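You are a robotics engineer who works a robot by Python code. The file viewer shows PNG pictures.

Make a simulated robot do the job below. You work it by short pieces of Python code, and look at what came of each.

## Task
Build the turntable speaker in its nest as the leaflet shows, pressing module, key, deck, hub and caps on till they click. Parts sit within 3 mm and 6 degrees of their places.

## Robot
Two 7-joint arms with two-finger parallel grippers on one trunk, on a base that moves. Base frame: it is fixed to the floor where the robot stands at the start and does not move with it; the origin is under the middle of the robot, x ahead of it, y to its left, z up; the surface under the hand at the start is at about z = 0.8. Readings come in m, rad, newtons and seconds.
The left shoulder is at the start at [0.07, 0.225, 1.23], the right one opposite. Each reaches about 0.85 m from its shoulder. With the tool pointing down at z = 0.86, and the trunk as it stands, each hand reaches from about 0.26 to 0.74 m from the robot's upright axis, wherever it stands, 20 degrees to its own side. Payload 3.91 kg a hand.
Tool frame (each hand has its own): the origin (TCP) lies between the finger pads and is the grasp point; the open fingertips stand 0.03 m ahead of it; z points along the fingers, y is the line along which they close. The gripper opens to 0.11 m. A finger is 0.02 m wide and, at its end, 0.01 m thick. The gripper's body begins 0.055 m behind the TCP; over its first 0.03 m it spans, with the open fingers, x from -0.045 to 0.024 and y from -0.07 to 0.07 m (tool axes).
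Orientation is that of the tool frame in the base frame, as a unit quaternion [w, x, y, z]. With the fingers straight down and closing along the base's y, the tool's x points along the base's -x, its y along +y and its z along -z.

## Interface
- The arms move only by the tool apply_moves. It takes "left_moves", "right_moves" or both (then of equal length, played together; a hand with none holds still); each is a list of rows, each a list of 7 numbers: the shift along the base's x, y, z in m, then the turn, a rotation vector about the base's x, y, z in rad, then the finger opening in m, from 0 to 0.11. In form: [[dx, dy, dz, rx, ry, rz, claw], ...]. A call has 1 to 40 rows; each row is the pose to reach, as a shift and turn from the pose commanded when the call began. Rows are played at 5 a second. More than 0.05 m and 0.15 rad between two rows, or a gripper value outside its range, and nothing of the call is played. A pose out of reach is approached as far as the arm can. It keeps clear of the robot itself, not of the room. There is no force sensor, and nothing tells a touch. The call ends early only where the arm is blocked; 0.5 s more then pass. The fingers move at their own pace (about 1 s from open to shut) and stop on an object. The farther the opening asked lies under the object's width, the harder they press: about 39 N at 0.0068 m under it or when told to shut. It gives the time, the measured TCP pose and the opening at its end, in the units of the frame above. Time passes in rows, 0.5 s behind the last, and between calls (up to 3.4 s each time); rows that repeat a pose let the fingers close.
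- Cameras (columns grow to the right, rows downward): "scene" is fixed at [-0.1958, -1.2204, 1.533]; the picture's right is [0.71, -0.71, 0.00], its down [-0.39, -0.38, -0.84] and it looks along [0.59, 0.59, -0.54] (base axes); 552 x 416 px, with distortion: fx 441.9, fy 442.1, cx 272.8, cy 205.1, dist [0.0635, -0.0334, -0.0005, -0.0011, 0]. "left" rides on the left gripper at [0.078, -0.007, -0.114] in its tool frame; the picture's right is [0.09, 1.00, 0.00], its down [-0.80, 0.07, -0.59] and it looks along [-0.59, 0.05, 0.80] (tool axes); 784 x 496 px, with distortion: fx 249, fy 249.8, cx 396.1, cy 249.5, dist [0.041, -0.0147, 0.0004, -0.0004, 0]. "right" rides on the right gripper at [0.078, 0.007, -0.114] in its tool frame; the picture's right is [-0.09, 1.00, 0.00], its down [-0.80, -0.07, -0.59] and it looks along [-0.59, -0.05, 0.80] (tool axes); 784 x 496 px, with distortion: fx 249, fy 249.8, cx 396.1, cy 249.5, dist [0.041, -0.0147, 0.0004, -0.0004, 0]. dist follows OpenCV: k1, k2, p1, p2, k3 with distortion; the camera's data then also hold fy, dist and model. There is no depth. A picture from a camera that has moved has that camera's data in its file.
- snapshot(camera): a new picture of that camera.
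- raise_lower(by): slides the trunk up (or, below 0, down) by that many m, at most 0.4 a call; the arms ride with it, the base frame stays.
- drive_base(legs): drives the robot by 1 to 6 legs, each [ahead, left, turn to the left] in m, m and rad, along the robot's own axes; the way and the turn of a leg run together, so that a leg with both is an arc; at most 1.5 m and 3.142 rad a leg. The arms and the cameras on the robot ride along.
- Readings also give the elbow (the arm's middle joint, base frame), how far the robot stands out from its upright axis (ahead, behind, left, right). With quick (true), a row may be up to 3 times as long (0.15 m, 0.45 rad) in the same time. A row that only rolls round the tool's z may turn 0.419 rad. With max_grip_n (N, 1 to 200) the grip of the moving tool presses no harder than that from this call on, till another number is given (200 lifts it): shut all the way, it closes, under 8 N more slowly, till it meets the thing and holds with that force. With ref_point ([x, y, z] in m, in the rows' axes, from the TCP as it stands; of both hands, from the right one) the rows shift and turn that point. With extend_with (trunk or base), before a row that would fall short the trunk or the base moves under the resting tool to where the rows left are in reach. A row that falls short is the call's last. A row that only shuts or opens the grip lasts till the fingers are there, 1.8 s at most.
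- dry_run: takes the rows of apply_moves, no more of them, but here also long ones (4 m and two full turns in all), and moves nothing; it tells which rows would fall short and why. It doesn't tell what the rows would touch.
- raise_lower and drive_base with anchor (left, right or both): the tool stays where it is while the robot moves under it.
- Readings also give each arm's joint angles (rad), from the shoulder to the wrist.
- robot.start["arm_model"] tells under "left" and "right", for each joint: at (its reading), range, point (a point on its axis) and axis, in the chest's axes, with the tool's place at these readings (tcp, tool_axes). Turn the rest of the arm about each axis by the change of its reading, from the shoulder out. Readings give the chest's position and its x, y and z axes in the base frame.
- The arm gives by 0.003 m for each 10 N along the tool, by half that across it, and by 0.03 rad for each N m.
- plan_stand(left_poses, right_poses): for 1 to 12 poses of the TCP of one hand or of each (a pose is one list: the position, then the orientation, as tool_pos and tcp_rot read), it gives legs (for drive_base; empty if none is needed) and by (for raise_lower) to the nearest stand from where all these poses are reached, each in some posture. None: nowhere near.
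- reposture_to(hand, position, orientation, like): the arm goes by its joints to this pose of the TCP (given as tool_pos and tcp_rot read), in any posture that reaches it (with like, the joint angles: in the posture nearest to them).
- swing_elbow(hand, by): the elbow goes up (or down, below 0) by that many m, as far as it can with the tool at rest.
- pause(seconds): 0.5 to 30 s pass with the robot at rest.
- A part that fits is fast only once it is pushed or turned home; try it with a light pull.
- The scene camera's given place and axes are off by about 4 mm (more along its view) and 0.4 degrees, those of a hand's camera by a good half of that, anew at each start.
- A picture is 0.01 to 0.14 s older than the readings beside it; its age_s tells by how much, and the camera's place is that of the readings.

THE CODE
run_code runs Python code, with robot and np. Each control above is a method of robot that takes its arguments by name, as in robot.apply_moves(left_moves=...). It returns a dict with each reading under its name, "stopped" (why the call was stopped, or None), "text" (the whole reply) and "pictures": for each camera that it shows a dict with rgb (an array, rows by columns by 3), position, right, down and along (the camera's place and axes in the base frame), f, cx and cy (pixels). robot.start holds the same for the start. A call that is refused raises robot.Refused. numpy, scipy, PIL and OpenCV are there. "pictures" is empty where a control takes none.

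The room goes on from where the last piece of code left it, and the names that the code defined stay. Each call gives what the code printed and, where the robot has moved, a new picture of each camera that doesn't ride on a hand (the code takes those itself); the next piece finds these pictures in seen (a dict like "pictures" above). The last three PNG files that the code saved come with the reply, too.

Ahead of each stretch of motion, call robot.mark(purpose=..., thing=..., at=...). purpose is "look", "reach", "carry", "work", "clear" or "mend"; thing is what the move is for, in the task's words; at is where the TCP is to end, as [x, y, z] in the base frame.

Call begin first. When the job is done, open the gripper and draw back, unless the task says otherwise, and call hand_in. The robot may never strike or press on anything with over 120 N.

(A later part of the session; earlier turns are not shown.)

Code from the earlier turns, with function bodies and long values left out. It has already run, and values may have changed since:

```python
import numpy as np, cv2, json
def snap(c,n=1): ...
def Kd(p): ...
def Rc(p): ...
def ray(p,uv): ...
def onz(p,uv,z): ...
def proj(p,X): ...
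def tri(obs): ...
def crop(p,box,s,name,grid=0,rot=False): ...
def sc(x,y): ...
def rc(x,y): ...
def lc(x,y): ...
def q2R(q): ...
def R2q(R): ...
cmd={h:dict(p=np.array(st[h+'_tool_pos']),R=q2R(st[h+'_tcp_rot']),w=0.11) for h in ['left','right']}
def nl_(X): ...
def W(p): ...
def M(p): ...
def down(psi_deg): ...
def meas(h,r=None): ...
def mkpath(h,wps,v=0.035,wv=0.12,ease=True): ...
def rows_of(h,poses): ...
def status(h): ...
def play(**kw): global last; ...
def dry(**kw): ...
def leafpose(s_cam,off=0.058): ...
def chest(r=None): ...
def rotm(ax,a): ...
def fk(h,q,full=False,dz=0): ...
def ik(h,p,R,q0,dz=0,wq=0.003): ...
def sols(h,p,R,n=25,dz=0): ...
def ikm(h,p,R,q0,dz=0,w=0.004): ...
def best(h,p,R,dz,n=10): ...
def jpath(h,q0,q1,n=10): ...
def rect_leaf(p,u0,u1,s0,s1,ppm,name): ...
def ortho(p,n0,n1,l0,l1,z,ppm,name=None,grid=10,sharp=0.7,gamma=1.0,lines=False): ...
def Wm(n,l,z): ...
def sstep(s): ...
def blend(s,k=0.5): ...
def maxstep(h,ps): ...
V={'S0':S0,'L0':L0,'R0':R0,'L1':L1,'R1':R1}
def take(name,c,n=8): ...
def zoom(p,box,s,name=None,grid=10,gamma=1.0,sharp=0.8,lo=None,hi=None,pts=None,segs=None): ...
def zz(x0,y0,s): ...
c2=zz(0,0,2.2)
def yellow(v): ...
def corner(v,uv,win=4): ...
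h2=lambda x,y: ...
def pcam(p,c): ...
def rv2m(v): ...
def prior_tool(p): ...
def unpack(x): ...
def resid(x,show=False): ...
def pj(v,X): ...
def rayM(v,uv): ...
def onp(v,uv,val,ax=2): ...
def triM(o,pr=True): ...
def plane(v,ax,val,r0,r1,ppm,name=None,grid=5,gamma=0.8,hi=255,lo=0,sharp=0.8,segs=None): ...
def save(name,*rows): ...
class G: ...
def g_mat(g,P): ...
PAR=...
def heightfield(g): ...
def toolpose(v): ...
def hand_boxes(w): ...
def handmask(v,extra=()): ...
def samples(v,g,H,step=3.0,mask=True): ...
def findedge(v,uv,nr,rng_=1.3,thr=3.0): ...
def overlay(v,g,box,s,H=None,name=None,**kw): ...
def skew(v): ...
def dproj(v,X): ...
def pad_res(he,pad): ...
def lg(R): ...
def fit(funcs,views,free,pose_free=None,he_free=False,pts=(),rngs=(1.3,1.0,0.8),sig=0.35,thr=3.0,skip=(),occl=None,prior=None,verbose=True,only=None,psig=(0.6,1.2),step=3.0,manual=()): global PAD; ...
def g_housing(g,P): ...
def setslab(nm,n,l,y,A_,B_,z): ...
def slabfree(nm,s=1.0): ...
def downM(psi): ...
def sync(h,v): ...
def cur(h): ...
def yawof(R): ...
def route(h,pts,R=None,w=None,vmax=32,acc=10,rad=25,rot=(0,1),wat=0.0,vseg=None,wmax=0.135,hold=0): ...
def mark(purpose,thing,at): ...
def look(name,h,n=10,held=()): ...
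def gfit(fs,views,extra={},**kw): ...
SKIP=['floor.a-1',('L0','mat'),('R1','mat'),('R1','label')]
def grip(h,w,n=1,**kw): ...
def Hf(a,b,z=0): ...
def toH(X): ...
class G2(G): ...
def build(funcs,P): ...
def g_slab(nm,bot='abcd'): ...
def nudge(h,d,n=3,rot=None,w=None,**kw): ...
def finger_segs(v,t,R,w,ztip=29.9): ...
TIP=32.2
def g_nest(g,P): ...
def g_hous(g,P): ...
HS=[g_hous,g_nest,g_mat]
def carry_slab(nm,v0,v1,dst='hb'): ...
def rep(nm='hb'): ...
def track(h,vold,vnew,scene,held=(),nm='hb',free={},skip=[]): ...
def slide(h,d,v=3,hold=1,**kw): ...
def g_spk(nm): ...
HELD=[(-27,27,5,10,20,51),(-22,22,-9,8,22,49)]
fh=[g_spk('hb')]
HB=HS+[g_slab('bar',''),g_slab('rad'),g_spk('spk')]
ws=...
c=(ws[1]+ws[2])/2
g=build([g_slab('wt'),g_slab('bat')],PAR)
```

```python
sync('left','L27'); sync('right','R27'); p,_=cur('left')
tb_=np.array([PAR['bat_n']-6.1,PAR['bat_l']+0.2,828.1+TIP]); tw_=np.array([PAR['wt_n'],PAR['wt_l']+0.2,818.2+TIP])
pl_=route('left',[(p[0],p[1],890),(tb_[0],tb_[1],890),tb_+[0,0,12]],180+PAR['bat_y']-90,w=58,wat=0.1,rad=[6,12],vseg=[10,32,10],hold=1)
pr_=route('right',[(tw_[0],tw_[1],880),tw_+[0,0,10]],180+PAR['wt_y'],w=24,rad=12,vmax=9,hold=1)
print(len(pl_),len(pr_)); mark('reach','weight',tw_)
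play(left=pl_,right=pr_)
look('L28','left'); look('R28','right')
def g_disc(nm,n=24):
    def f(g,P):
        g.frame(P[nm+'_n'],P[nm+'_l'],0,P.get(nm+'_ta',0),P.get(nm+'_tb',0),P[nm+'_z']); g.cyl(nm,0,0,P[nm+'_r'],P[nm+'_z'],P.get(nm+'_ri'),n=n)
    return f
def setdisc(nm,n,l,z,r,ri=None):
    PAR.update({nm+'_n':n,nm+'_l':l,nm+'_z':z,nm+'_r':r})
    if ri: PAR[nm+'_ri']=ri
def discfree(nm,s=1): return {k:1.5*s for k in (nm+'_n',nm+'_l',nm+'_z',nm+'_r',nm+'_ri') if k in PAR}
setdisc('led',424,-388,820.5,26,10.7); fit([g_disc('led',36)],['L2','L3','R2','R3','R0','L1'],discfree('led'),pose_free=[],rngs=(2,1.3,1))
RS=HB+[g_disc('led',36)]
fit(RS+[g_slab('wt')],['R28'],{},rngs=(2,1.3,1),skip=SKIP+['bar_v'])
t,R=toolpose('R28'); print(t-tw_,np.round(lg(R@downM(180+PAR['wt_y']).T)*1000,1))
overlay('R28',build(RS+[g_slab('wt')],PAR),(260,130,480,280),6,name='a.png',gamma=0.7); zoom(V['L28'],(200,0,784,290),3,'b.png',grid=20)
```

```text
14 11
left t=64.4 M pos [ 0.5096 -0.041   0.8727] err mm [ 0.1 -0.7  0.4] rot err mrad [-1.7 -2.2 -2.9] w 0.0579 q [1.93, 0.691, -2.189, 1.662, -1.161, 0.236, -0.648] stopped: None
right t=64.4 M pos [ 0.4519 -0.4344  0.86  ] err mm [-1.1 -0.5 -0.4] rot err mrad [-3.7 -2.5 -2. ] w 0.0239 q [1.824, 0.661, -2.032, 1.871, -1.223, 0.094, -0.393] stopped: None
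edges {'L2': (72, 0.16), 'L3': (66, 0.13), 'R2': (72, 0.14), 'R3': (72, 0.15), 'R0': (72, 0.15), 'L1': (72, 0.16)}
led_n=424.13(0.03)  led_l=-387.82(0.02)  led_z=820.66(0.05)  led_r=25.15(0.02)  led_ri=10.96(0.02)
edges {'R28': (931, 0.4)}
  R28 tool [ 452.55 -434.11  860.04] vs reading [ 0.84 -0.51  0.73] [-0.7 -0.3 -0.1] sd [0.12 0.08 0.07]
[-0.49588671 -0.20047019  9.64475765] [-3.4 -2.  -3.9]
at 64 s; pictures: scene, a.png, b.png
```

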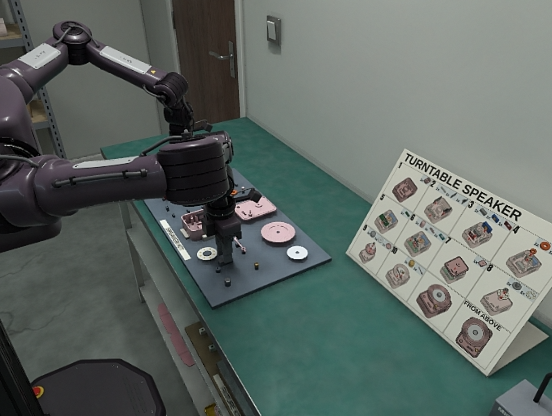

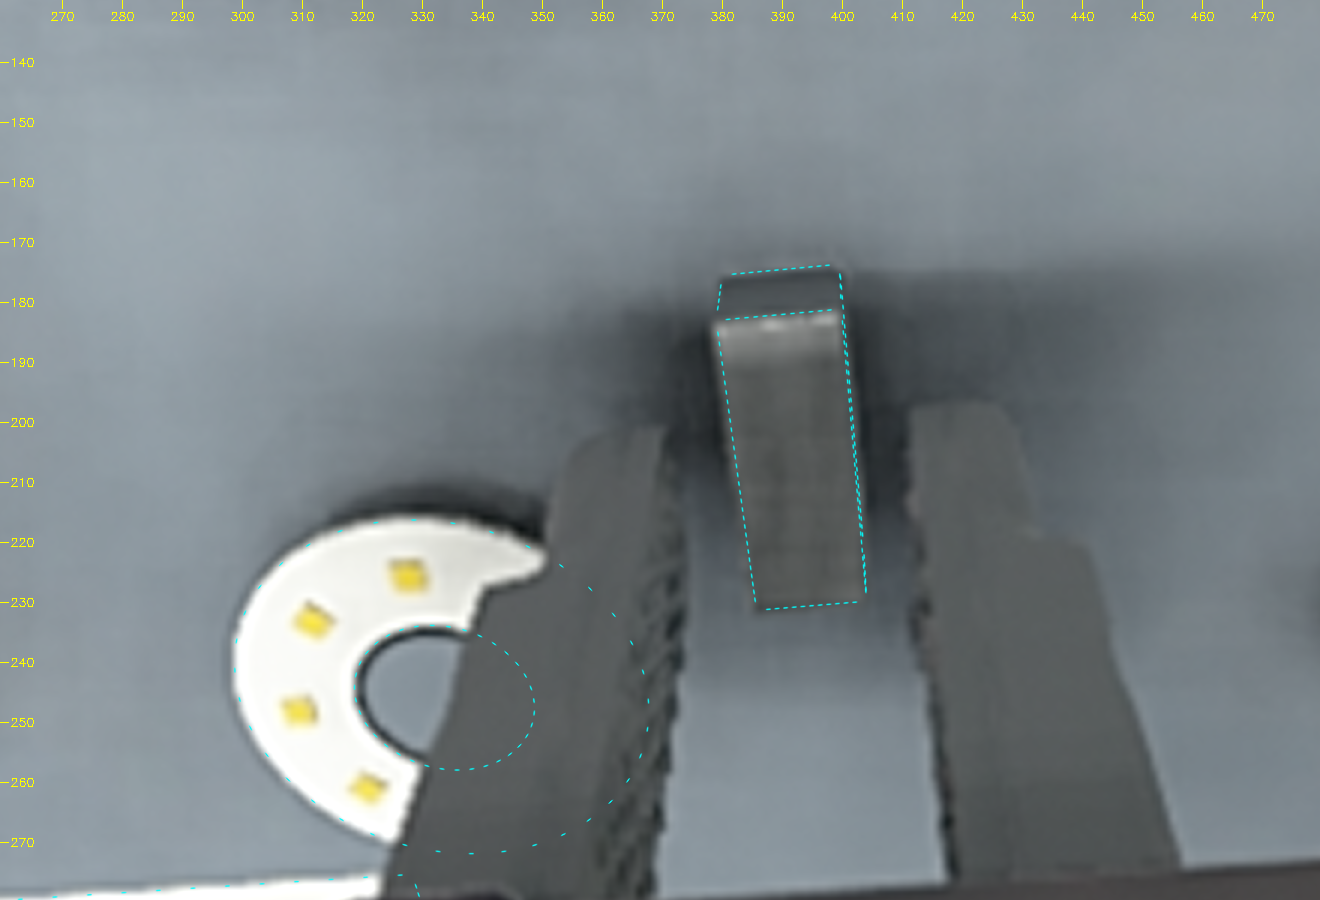

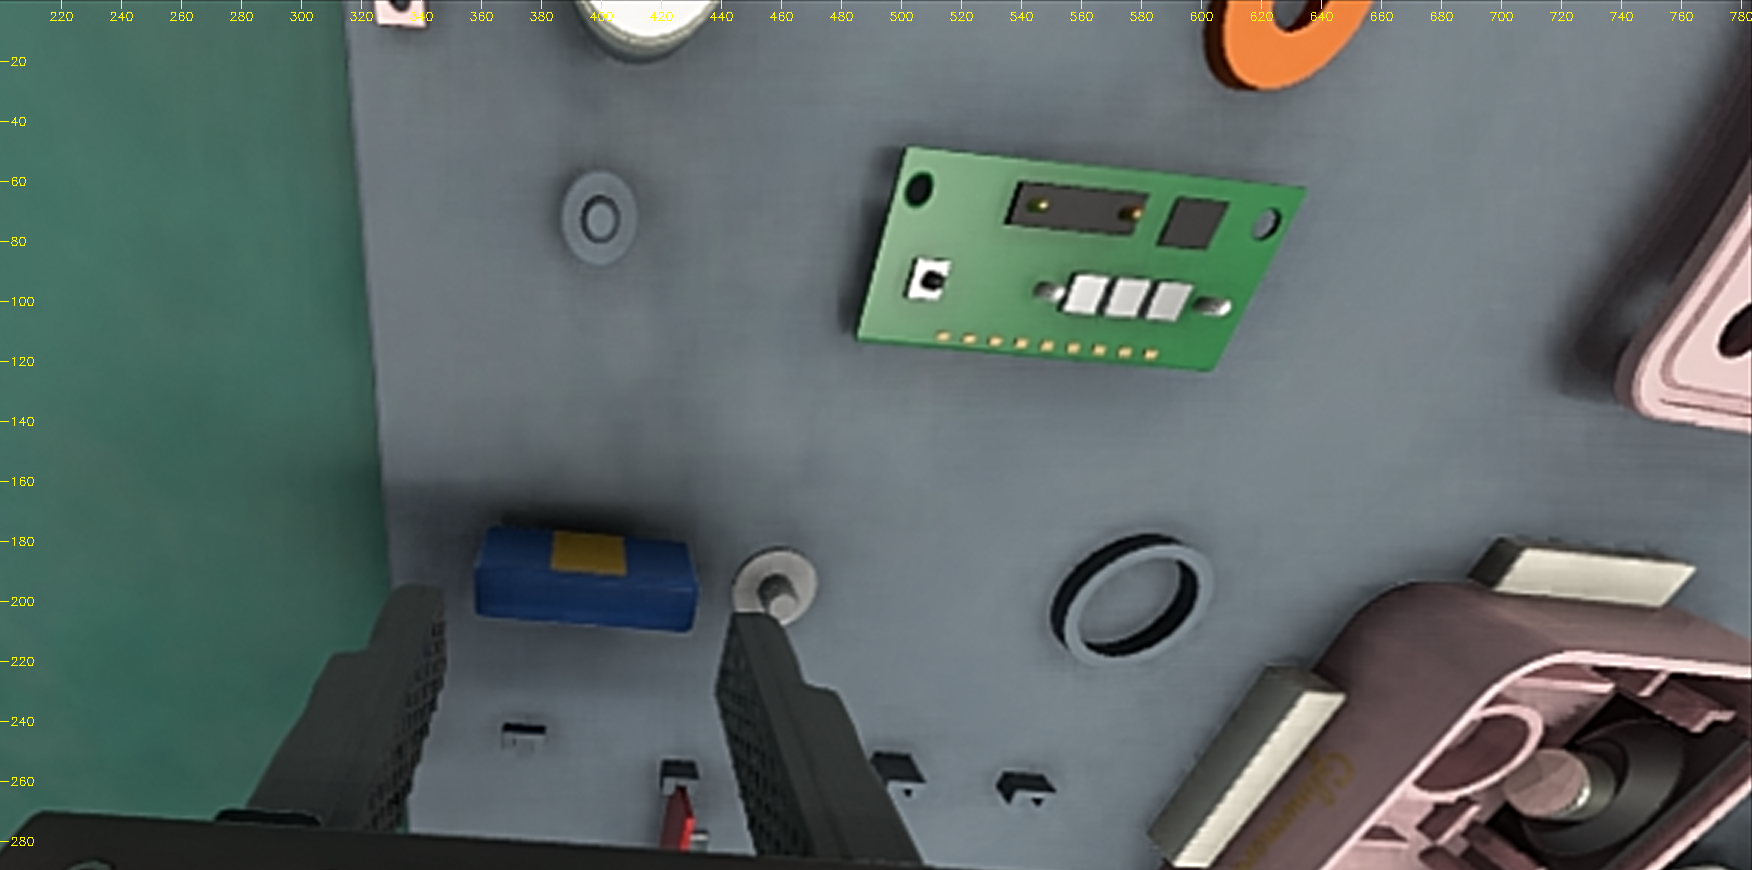

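```python
slide('right',tw_-t,v=4,hold=1); grip('right',10.5,max_grip_n=16)
look('R29','right'); fit(RS,['R29'],{},rngs=(2,1.3,1),skip=SKIP+['bar_v'])
t,R=toolpose('R29'); print(t-tw_,np.round(lg(R@downM(180+PAR['wt_y']).T)*1000,1))
fit([g_slab('wt')],['R29'],dict(wt_n=0.3,wt_l=0.7,wt_y=0.7),pose_free=[],rngs=(1.3,1),step=1.5,thr=1.5)
save('a.png',[overlay('R29',build([g_slab('wt')],PAR),(360,160,430,250),10,gamma=0.6),zoom(V['R29'],(360,160,430,250),10,gamma=0.6)])
```

```text
right t=65.3 M pos [ 0.453  -0.4338  0.8502] err mm [-0.6 -0.1 -0.6] rot err mrad [-4.  -0.5 -2. ] w 0.0239 q [1.803, 0.656, -2.04, 1.857, -1.208, 0.079, -0.4] stopped: None
right t=66.5 M pos [ 0.4533 -0.4337  0.8504] err mm [-0.3 -0.  -0.4] rot err mrad [-4.  -0.5 -2. ] w 0.0134 q [1.803, 0.654, -2.039, 1.854, -1.21, 0.082, -0.403] stopped: None
edges {'R29': (773, 0.36)}
  R29 tool [ 453.69 -434.22  850.71] vs reading [ 0.74 -0.64  0.06] [-0.6  0.3 -1.1] sd [0.12 0.09 0.07]
[ 0.64858678 -0.30395788  0.31036056] [-4.   0.8 -3.3]
edges {'R29': (45, 0.66)}
wt_n=452.21(0.09)  wt_l=-434.58(0.13)  wt_y=0.65(0.43)
at 67 s; pictures: scene, a.png
```

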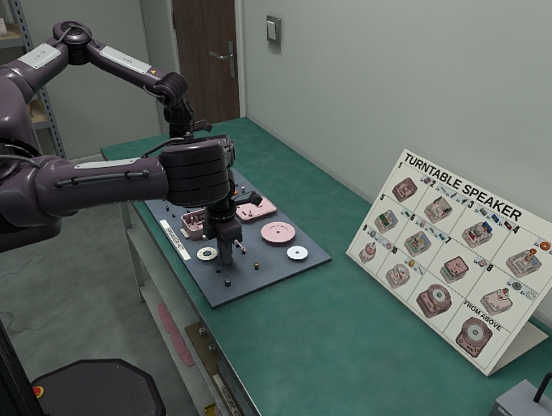

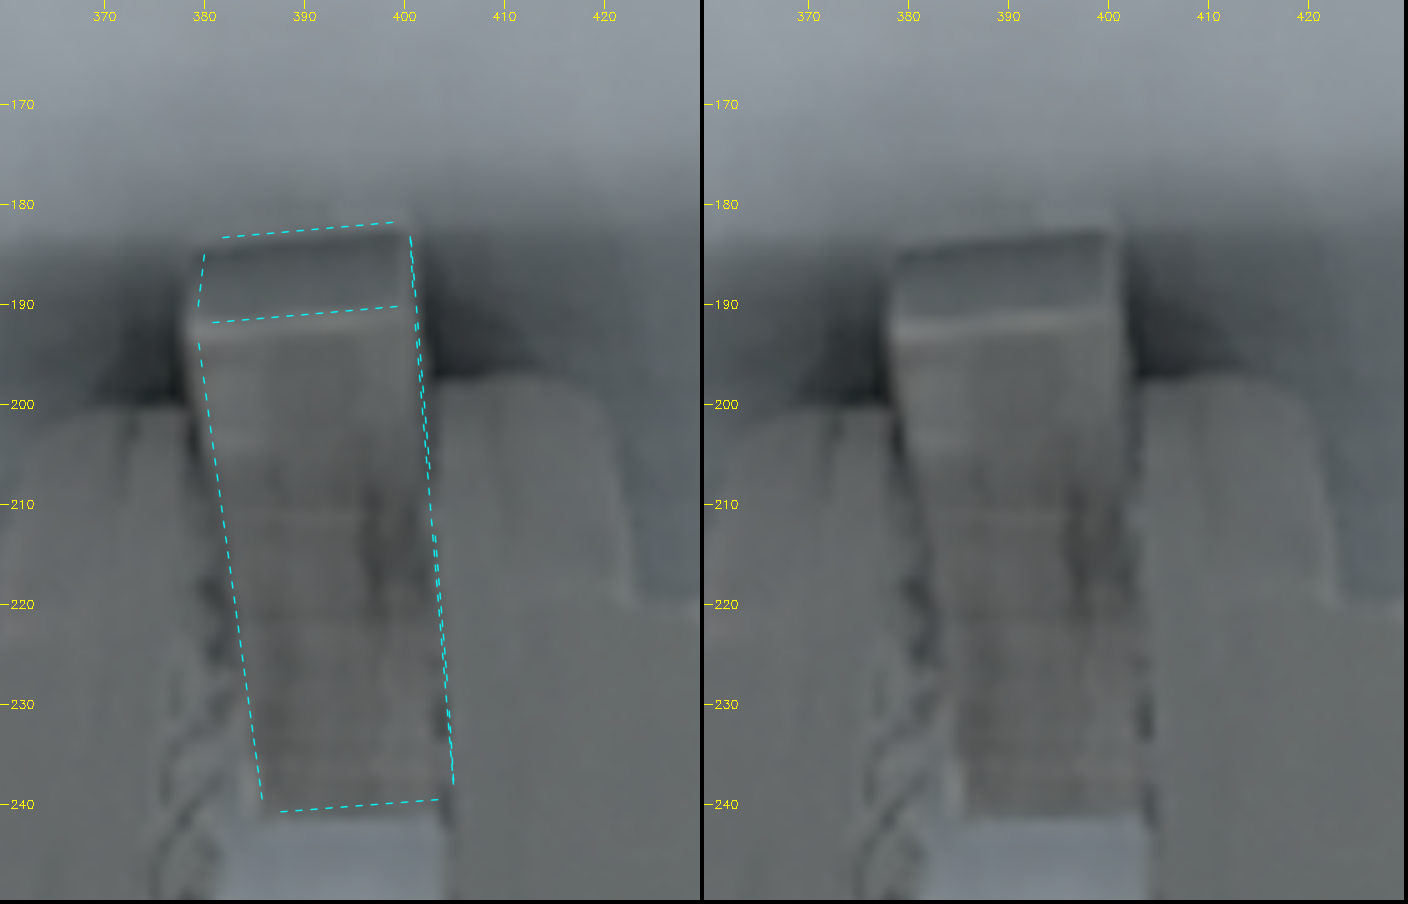

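```python
def resrep(v,minn=4):
    nm,e=fit.res[v]; print({k:(int((nm==k).sum()),round(float(e[nm==k].mean()),2)) for k in np.unique(nm) if (nm==k).sum()>=minn})
fit(RS,['R29'],{},rngs=(3,2,1.3,1),skip=SKIP+['bar_v']); resrep('R29',6)
overlay('R29',build(RS+[g_slab('wt')],PAR),(0,0,620,300),2.8,name='a.png',gamma=0.7,grid=20)
```

```text
edges {'R29': (772, 0.37)}
  R29 tool [ 453.69 -434.22  850.71] vs reading [ 0.74 -0.64  0.06] [-0.6  0.3 -1.1] sd [0.12 0.09 0.07]
{np.str_('bar.b0'): (15, 0.38), np.str_('bar.b1'): (20, 0.58), np.str_('batf.a0'): (18, -0.07), np.str_('batf.a1'): (18, -0.22), np.str_('batside.b0'): (12, 0.08), np.str_('batside.b1'): (10, 0.72), np.str_('batside_bot.b0'): (10, 0.03), np.str_('blk_v'): (21, 0.14), np.str_('floor.b+1'): (8, 0.08), np.str_('led'): (16, -0.07), np.str_('led_i'): (18, 0.01), np.str_('mat.b0'): (17, 0.07), np.str_('mring'): (32, -0.13), np.str_('mring_f'): (6, -0.21), np.str_('mring_i'): (32, -0.01), np.str_('nest.a1'): (6, 0.1), np.str_('nest.b0'): (35, 0.38), np.str_('post'): (11, -0.24), np.str_('rad.b0'): (25, -0.57), np.str_('rad.b1'): (22, -0.26), np.str_('rad_bot.b0'): (24, 0.05), np.str_('rim_i.a+1'): (15, -0.18), np.str_('rim_i.b+1'): (25, -0.72), np.str_('rim_i.b-1'): (39, -0.43), np.str_('rim_o.a+1'): (13, 0.05), np.str_('rim_o.b+1'): (23, 0.5), np.str_('rim_o.b-1'): (39, 0.2), np.str_('rrib.b0'): (6, -0.12), np.str_('rrib_v'): (67, 0.03), np.str_('spk_m0'): (8, 0.32), np.str_('spk_m1'): (12, 0.25), np.str_('wtend.b0'): (8, -0.26), np.str_('wtend.b1'): (8, 0.21), np.str_('wtend_bot.b0'): (7, 0.0), np.str_('wtend_v'): (7, -0.27), np.str_('wtside.a0'): (22, -0.09), np.str_('wtside.a1'): (20, 0.02)}
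at 67 s; pictures: a.png
```

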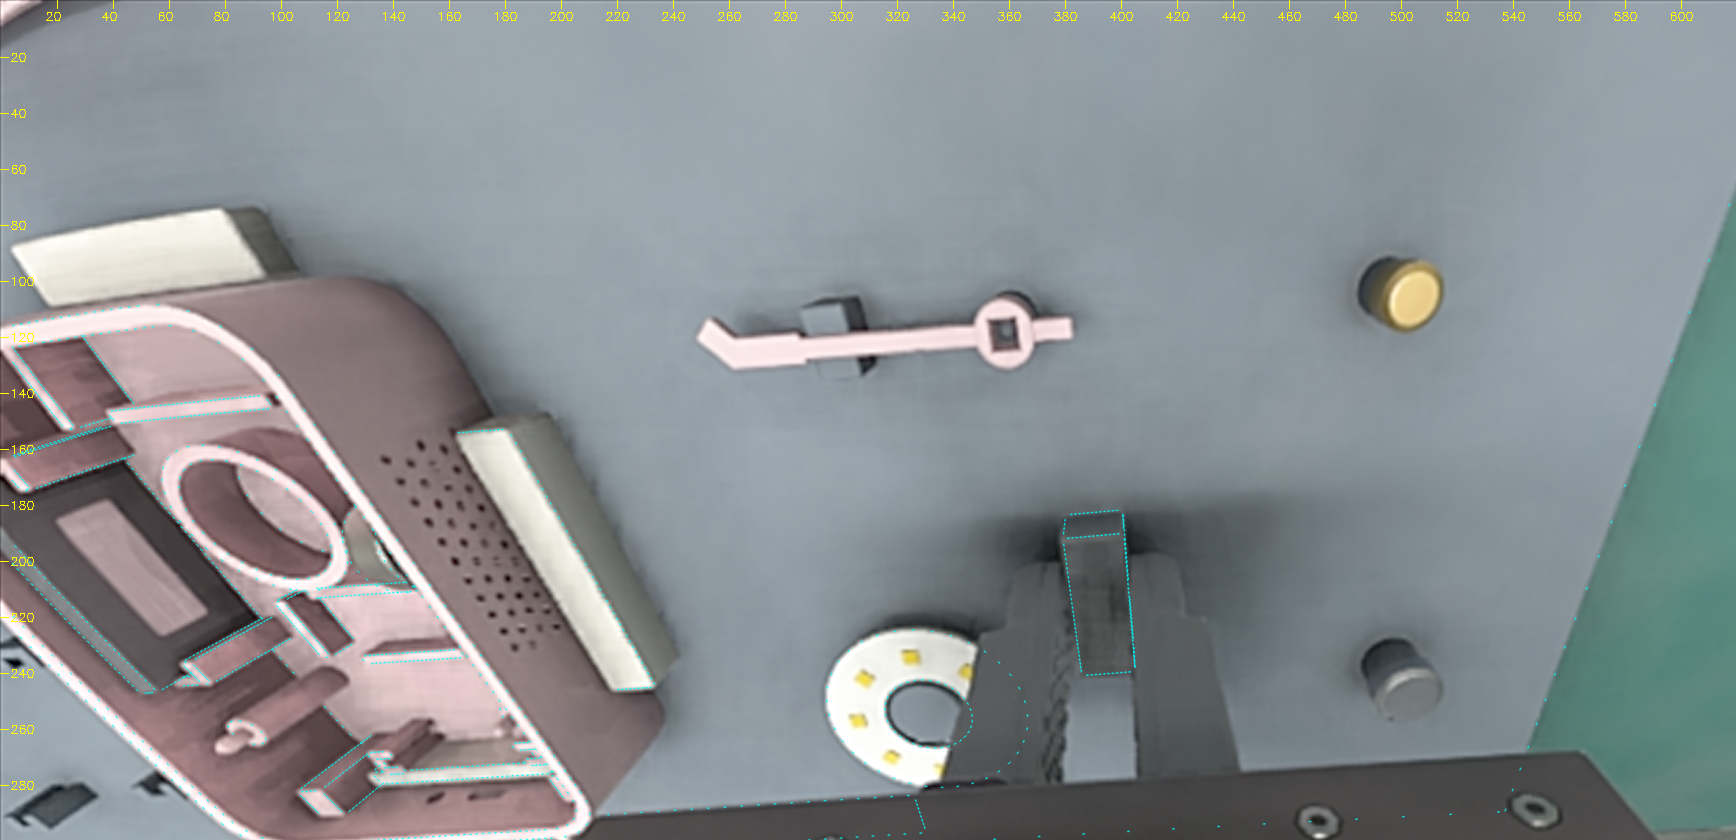

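```python
def g_cbox(nm):
    def f(g,P):
        z=P[nm+'_z']; c=P[nm+'_c']; a,b=P[nm+'_A']/2,P[nm+'_B']/2; zb=z-P[nm+'_H']
        g.frame(P[nm+'_n'],P[nm+'_l'],P[nm+'_y'],P.get(nm+'_ta',0),P.get(nm+'_tb',0),z)
        g.rect(nm+'_top',-a+c,a-c,-b+c,b-c,z)
        for zz_,k in ((z-c,'_sh'),(zb+c,'_bot')):
            for s_ in (1,-1):
                g.line(nm+k+'.a%+d'%s_,(s_*a,-b+c,zz_),(s_*a,b-c,zz_)); g.line(nm+k+'.b%+d'%s_,(-a+c,s_*b,zz_),(a-c,s_*b,zz_))
        g.sol.append((nm,[g.T(x,y,z-c) for x,y in ((-a,-b),(a,-b),(a,b),(-a,b))],None))
    return f
PAR.update(wt_n=453.04,wt_l=-434.11,wt_y=0.77,wt_A=36,wt_B=14,wt_z=823.0,wt_H=13.4,wt_c=0.6,wt_ta=0,wt_tb=0)
g=build([g_cbox('wt')],PAR)
save('a.png',[overlay('R28',g,(365,165,415,245),10,gamma=0.6),overlay('R29',g,(365,165,415,245),10,gamma=0.6),overlay('R27',g,(310,75,360,155),10,gamma=0.6)])
```

```text
at 67 s; pictures: a.png
```

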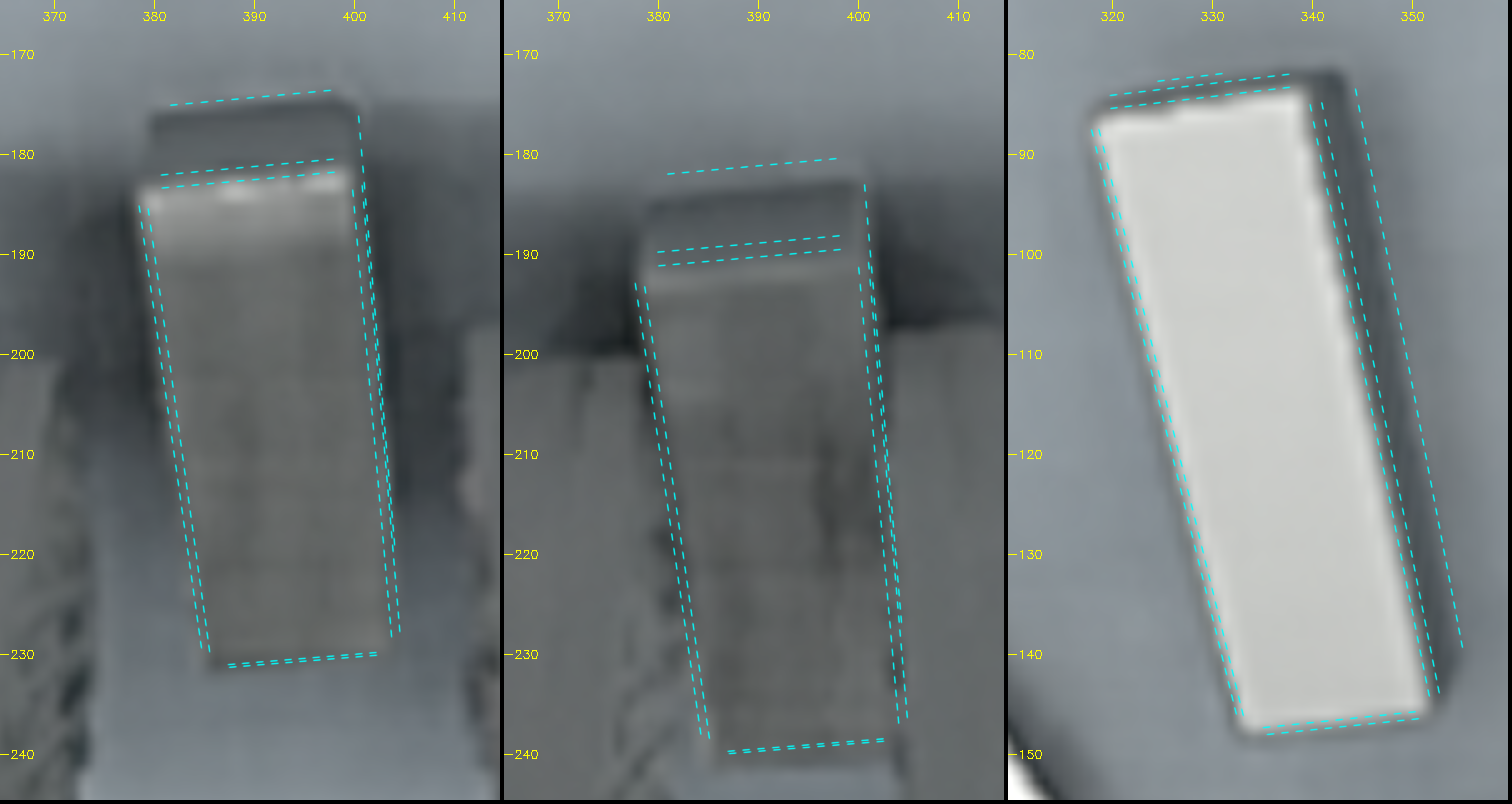

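```python
PAR.update(wt_n=451.75,wt_l=-434.35,wt_y=0.6)
sync('right','R29'); p,_=cur('right')
tgt=Hf(PAR['wa']+0.1,-1.9,864.3)
ps=route('right',[(p[0],p[1],894),(tgt[0],tgt[1],894),tgt],90+PAR['ha'],rad=[18,10],rot=(0.05,0.85),vseg=[14,28,10],hold=3)
print(len(ps),maxstep('right',ps)); dry(right=ps)
mark('carry','weight',Hf(PAR['wa'],-1.9,858.8)); play(right=ps)
HELD=[(-22,18,-8,8,26,42)]
look('R30','right',held=HELD); fit(RS,['R30'],dict(hn=0.2,hl=0.2,ha=0.15),rngs=(2,1.3,1),skip=SKIP+['bar_v'])
carry_slab('wt','R29','R30'); PAR['hb_c']=0.6; fh=[g_cbox('hb')]; rep(); V['R30']['held']=()
g=build(fh+HB,PAR); save('a.png',[overlay('R30',g,(350,160,440,260),9,gamma=0.7),zoom(V['R30'],(350,160,440,260),9,gamma=0.7)]); zoom(V['R30'],(0,0,784,300),2.2,'b.png',grid=20)
```

```text
20 (np.float64(0.017015966813887468), 0.13216770289306756)
every row is in reach
right t=70.6 M pos [ 0.4583 -0.2733  0.8639] err mm [-1.6  0.8 -0.4] rot err mrad [-2.8 -0.4  5.8] w 0.0134 q [1.778, 0.169, -1.965, 1.595, -1.21, 0.192, 1.428] stopped: None
edges {'R30': (672, 0.26)}
hn=469.78(0.05)  hl=-271.70(0.05)  ha=-0.27(0.05)
  R30 tool [ 459.27 -273.33  863.26] vs reading [ 0.8  -0.22 -1.19] [0.5 0.8 0.1] sd [0.13 0.12 0.09]
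top [-1.0530e+01  1.8000e-01  8.3555e+02] bottom [-1.0480e+01  1.4000e-01  8.2215e+02] yaw rel -89.70 ta 0.18 tb 0.21
at 71 s; pictures: scene, a.png, b.png
```

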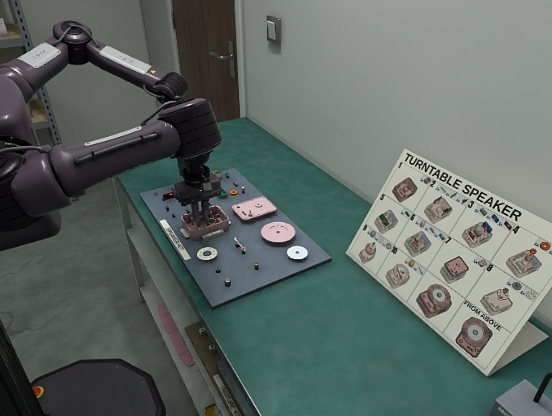

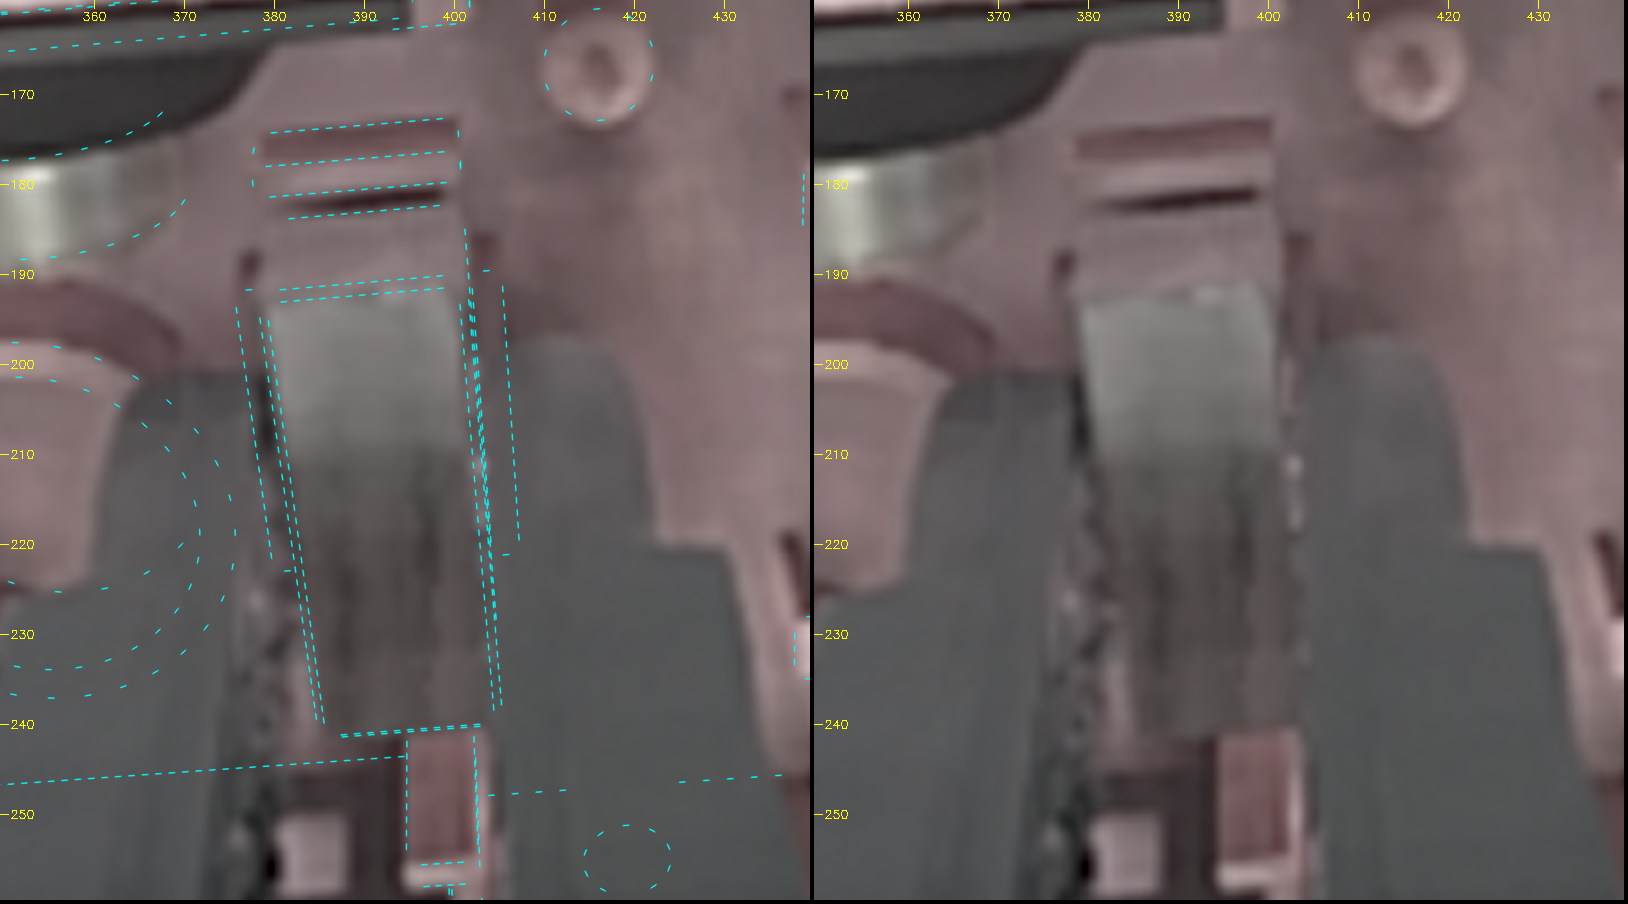

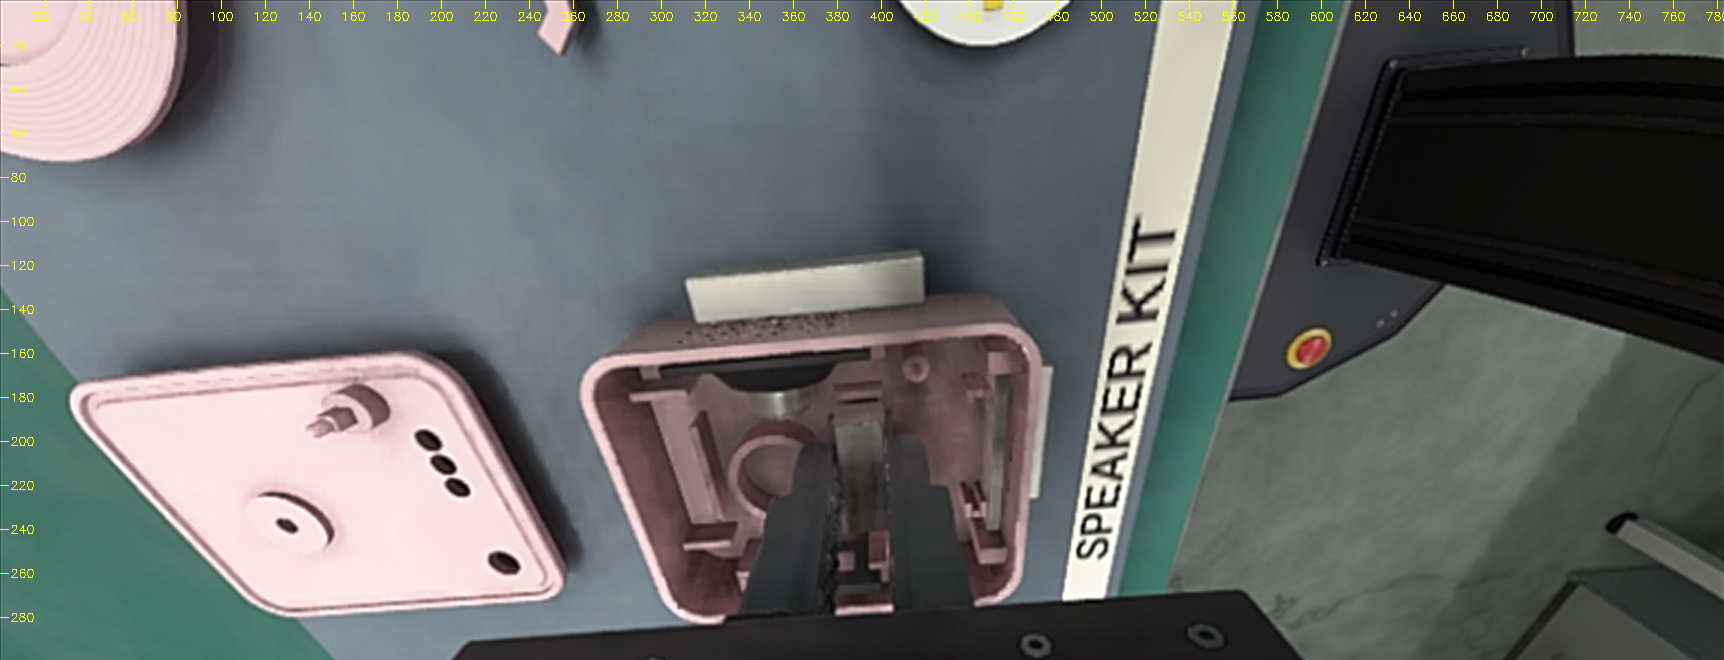

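```python
def seq(h,ds,**kw):
    p,R,w=cmd[h]['p'],cmd[h]['R'],cmd[h]['w']
    return play(**{h:[(p+W(np.array(d,float)/1000),R,w) for d in ds]},**kw)
seq('right',[(0.45,0,0),(0.45,0,-0.5),(0.45,0,-1.8),(0.45,0,-3.2),(0.45,0,-4.3),(0.45,0,-4.3),(0.45,0,-4.3)])
top,bot=track('right','R30','R31',RS,held=HELD,free=dict(hn=0.2,hl=0.2,ha=0.15))
g=build(fh+HB,PAR); save('a.png',[overlay('R31',g,(350,160,440,260),9,gamma=0.7),zoom(V['R31'],(350,160,440,260),9,gamma=0.7)])
```

```text
right t=72.1 M pos [ 0.459  -0.2736  0.8595] err mm [-1.3  0.6 -0.5] rot err mrad [-2.8 -0.4  5.8] w 0.0134 q [1.772, 0.168, -1.969, 1.593, -1.204, 0.185, 1.428] stopped: None
edges {'R31': (652, 0.25)}
hn=469.75(0.06)  hl=-271.66(0.05)  ha=-0.27(0.05)
  R31 tool [ 459.18 -273.22  859.1 ] vs reading [ 0.33 -0.46 -0.35] [ 1.   0.5 -0.8] sd [0.14 0.12 0.08]
top [-1.0600e+01  2.6000e-01  8.3139e+02] bottom [-1.0560e+01  2.3000e-01  8.1799e+02] yaw rel -89.73 ta 0.14 tb 0.18
at 72 s; pictures: scene, a.png
```

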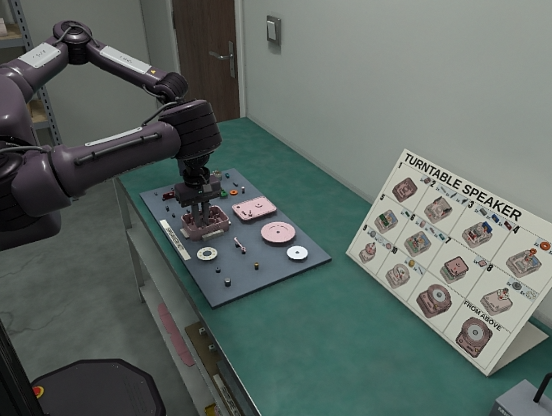

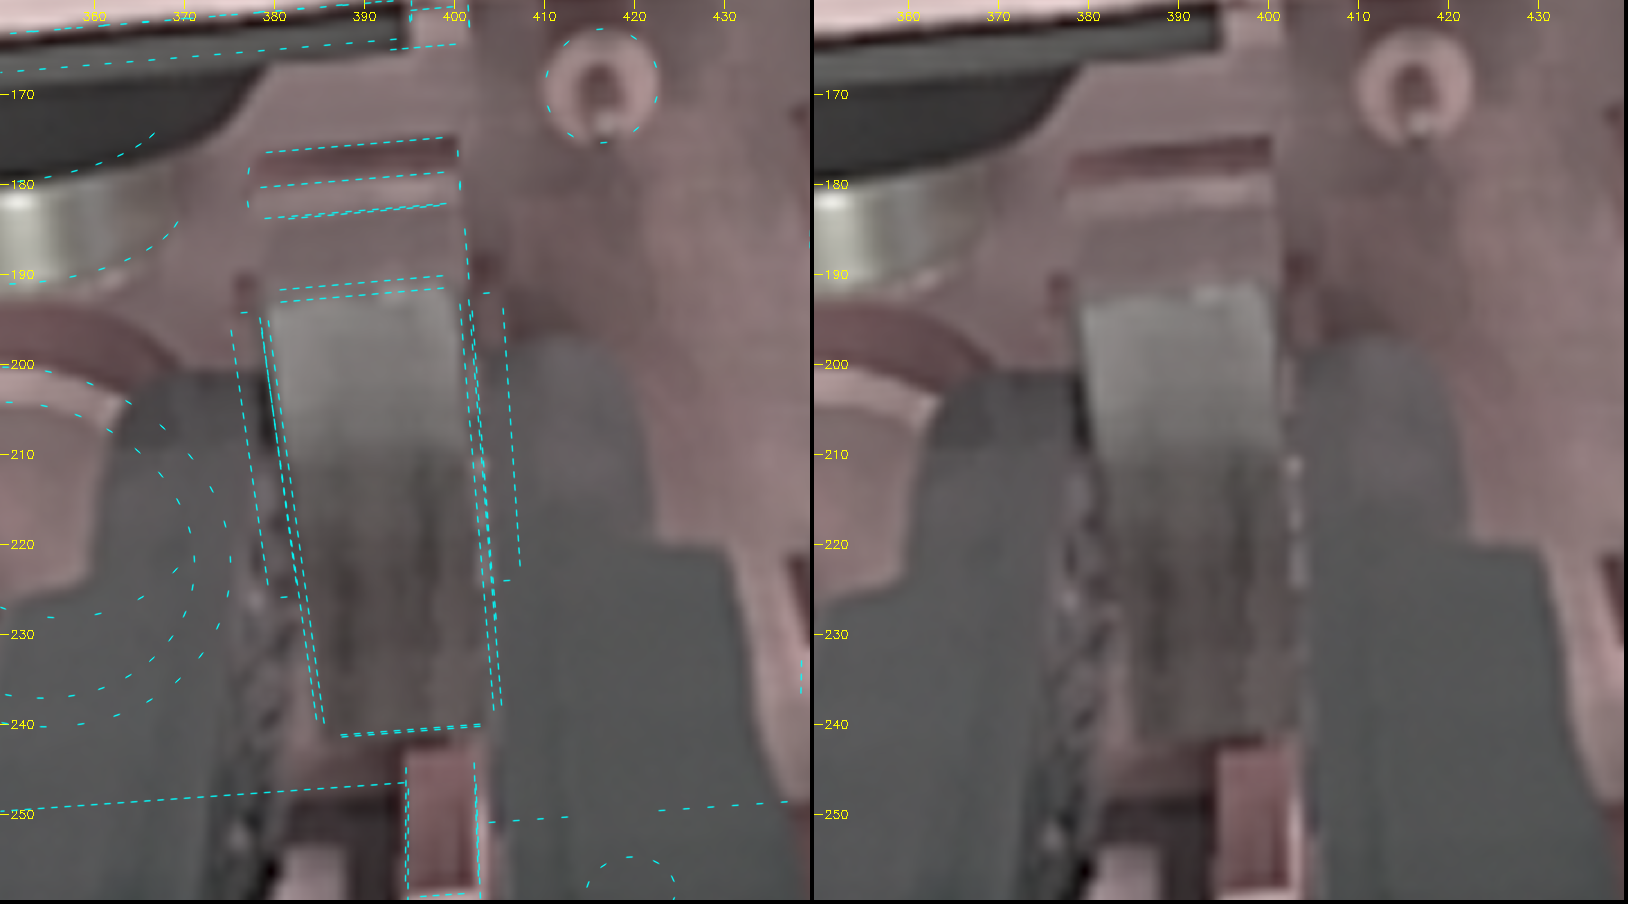

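```python
mark('clear','weight',cur('right')[0]); grip('right',19)
look('R32','right')
# parts already in the housing ride with it
def attach(nm):
    c=toH([PAR[nm+'_n'],PAR[nm+'_l'],0]); INH[nm]=(c[0],c[1],PAR[nm+'_y']-PAR['ha'] if nm+'_y' in PAR else None)
INH={'bar':(-50.55,0.1,90),'rad':(9.6,37.7,0),'spk':(10.28,-36.95,0)}
def inh(nm,f):
    def ff(g,P):
        if nm not in INH: return f(g,P)
        a,b,y=INH[nm]; c,s_=np.cos(np.radians(P['ha'])),np.sin(np.radians(P['ha'])); Q=dict(P); Q[nm+'_n']=P['hn']+c*a-s_*b; Q[nm+'_l']=P['hl']+s_*a+c*b
        if y is not None: Q[nm+'_y']=P['ha']+y
        f(g,Q)
    return ff
HB=HS+[inh('bar',g_slab('bar','')),inh('rad',g_slab('rad')),inh('spk',g_spk('spk'))]; RS=HB+[g_disc('led',36)]
HFREE=dict(hn=0.3,hl=0.3,ha=0.2)
fit(RS,['R32'],HFREE,rngs=(2,1.3,1),skip=SKIP+['bar_v','wt'])
c=Hf(-10.4,0.1,827.1); PAR.update(wt_n=c[0],wt_l=c[1],wt_z=827.1,wt_y=90+PAR['ha']); attach('wt')
HB+=[inh('wt',g_cbox('wt'))]; RS=HB+[g_disc('led',36)]
g=build(HB,PAR); save('a.png',[overlay('R32',g,(350,160,440,260),9,gamma=0.7),zoom(V['R32'],(350,160,440,260),9,gamma=0.7)])
# left hand over the battery
PAR.update(bat_A=47.4,bat_B=12,bat_z=833.8,bat_H=24.2,bat_c=1.2)
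setdisc('stand',515.7,-173.3,815.8,15,12.5)
fit([g_disc('stand',32)],['L2','L3','L4','L5','L14','L21'],discfree('stand'),pose_free=[],rngs=(3,2,1.3,1))
LS=HB+[g_disc('stand',32)]
H1=(PAR['hn'],PAR['hl'],PAR['ha'])
fit(LS,['L28'],{},rngs=(2,1.3,1),skip=SKIP+['bar_v','wt_'])
fit([g_cbox('bat')],['L4','L5','L14','L21','L28'],dict(bat_n=1,bat_l=1,bat_y=1,bat_A=1,bat_B=0.5,bat_z=1,bat_c=0.4),pose_free=[],rngs=(1.5,1.2,1),step=2)
g=build([g_cbox('bat')],PAR); save('b.png',[overlay('L28',g,(340,160,450,225),8,gamma=0.7),overlay('L4',g,(370,20,500,85),7,gamma=0.7)])
print(toolpose('L28')[0])
```

```text
right t=72.9 M pos [ 0.4604 -0.273   0.8611] err mm [0.1 1.2 1.1] rot err mrad [-4.4  0.9  5.8] w 0.0192 q [1.772, 0.166, -1.969, 1.588, -1.206, 0.187, 1.424] stopped: None
edges {'R32': (669, 0.28)}
hn=469.64(0.07)  hl=-271.12(0.10)  ha=-0.16(0.06)
  R32 tool [ 459.66 -272.65  859.53] vs reading [-0.18  0.04 -0.9 ] [ 0.9  0.8 -0. ] sd [0.14 0.15 0.09]
edges {'L2': (48, 0.11), 'L3': (35, 0.22), 'L4': (64, 0.17), 'L5': (64, 0.22), 'L14': (64, 0.14), 'L21': (64, 0.22)}
stand_n=515.08(0.01)  stand_l=-172.63(0.02)  stand_z=816.52(0.03)  stand_r=15.94(0.02)  stand_ri=12.87(0.02)
edges {'L28': (440, 0.53)}
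  L28 tool [509.6  -41.3  872.29] vs reading [-0.16 -0.99 -0.01] [ 4.4  0.3 -2.9] sd [0.19 0.11 0.16]
edges {'L4': (185, 0.7), 'L5': (211, 0.56), 'L14': (148, 0.46), 'L21': (157, 0.69), 'L28': (153, 0.42)}
bat_n=515.49(0.01)  bat_l=-40.77(0.03)  bat_y=89.65(0.06)  bat_A=46.50(0.06)  bat_B=11.77(0.03)  bat_z=833.79(0.06)  bat_c=0.62(0.02)
[509.59860692 -41.30022232 872.28696801]
at 73 s; pictures: scene, a.png, b.png
```

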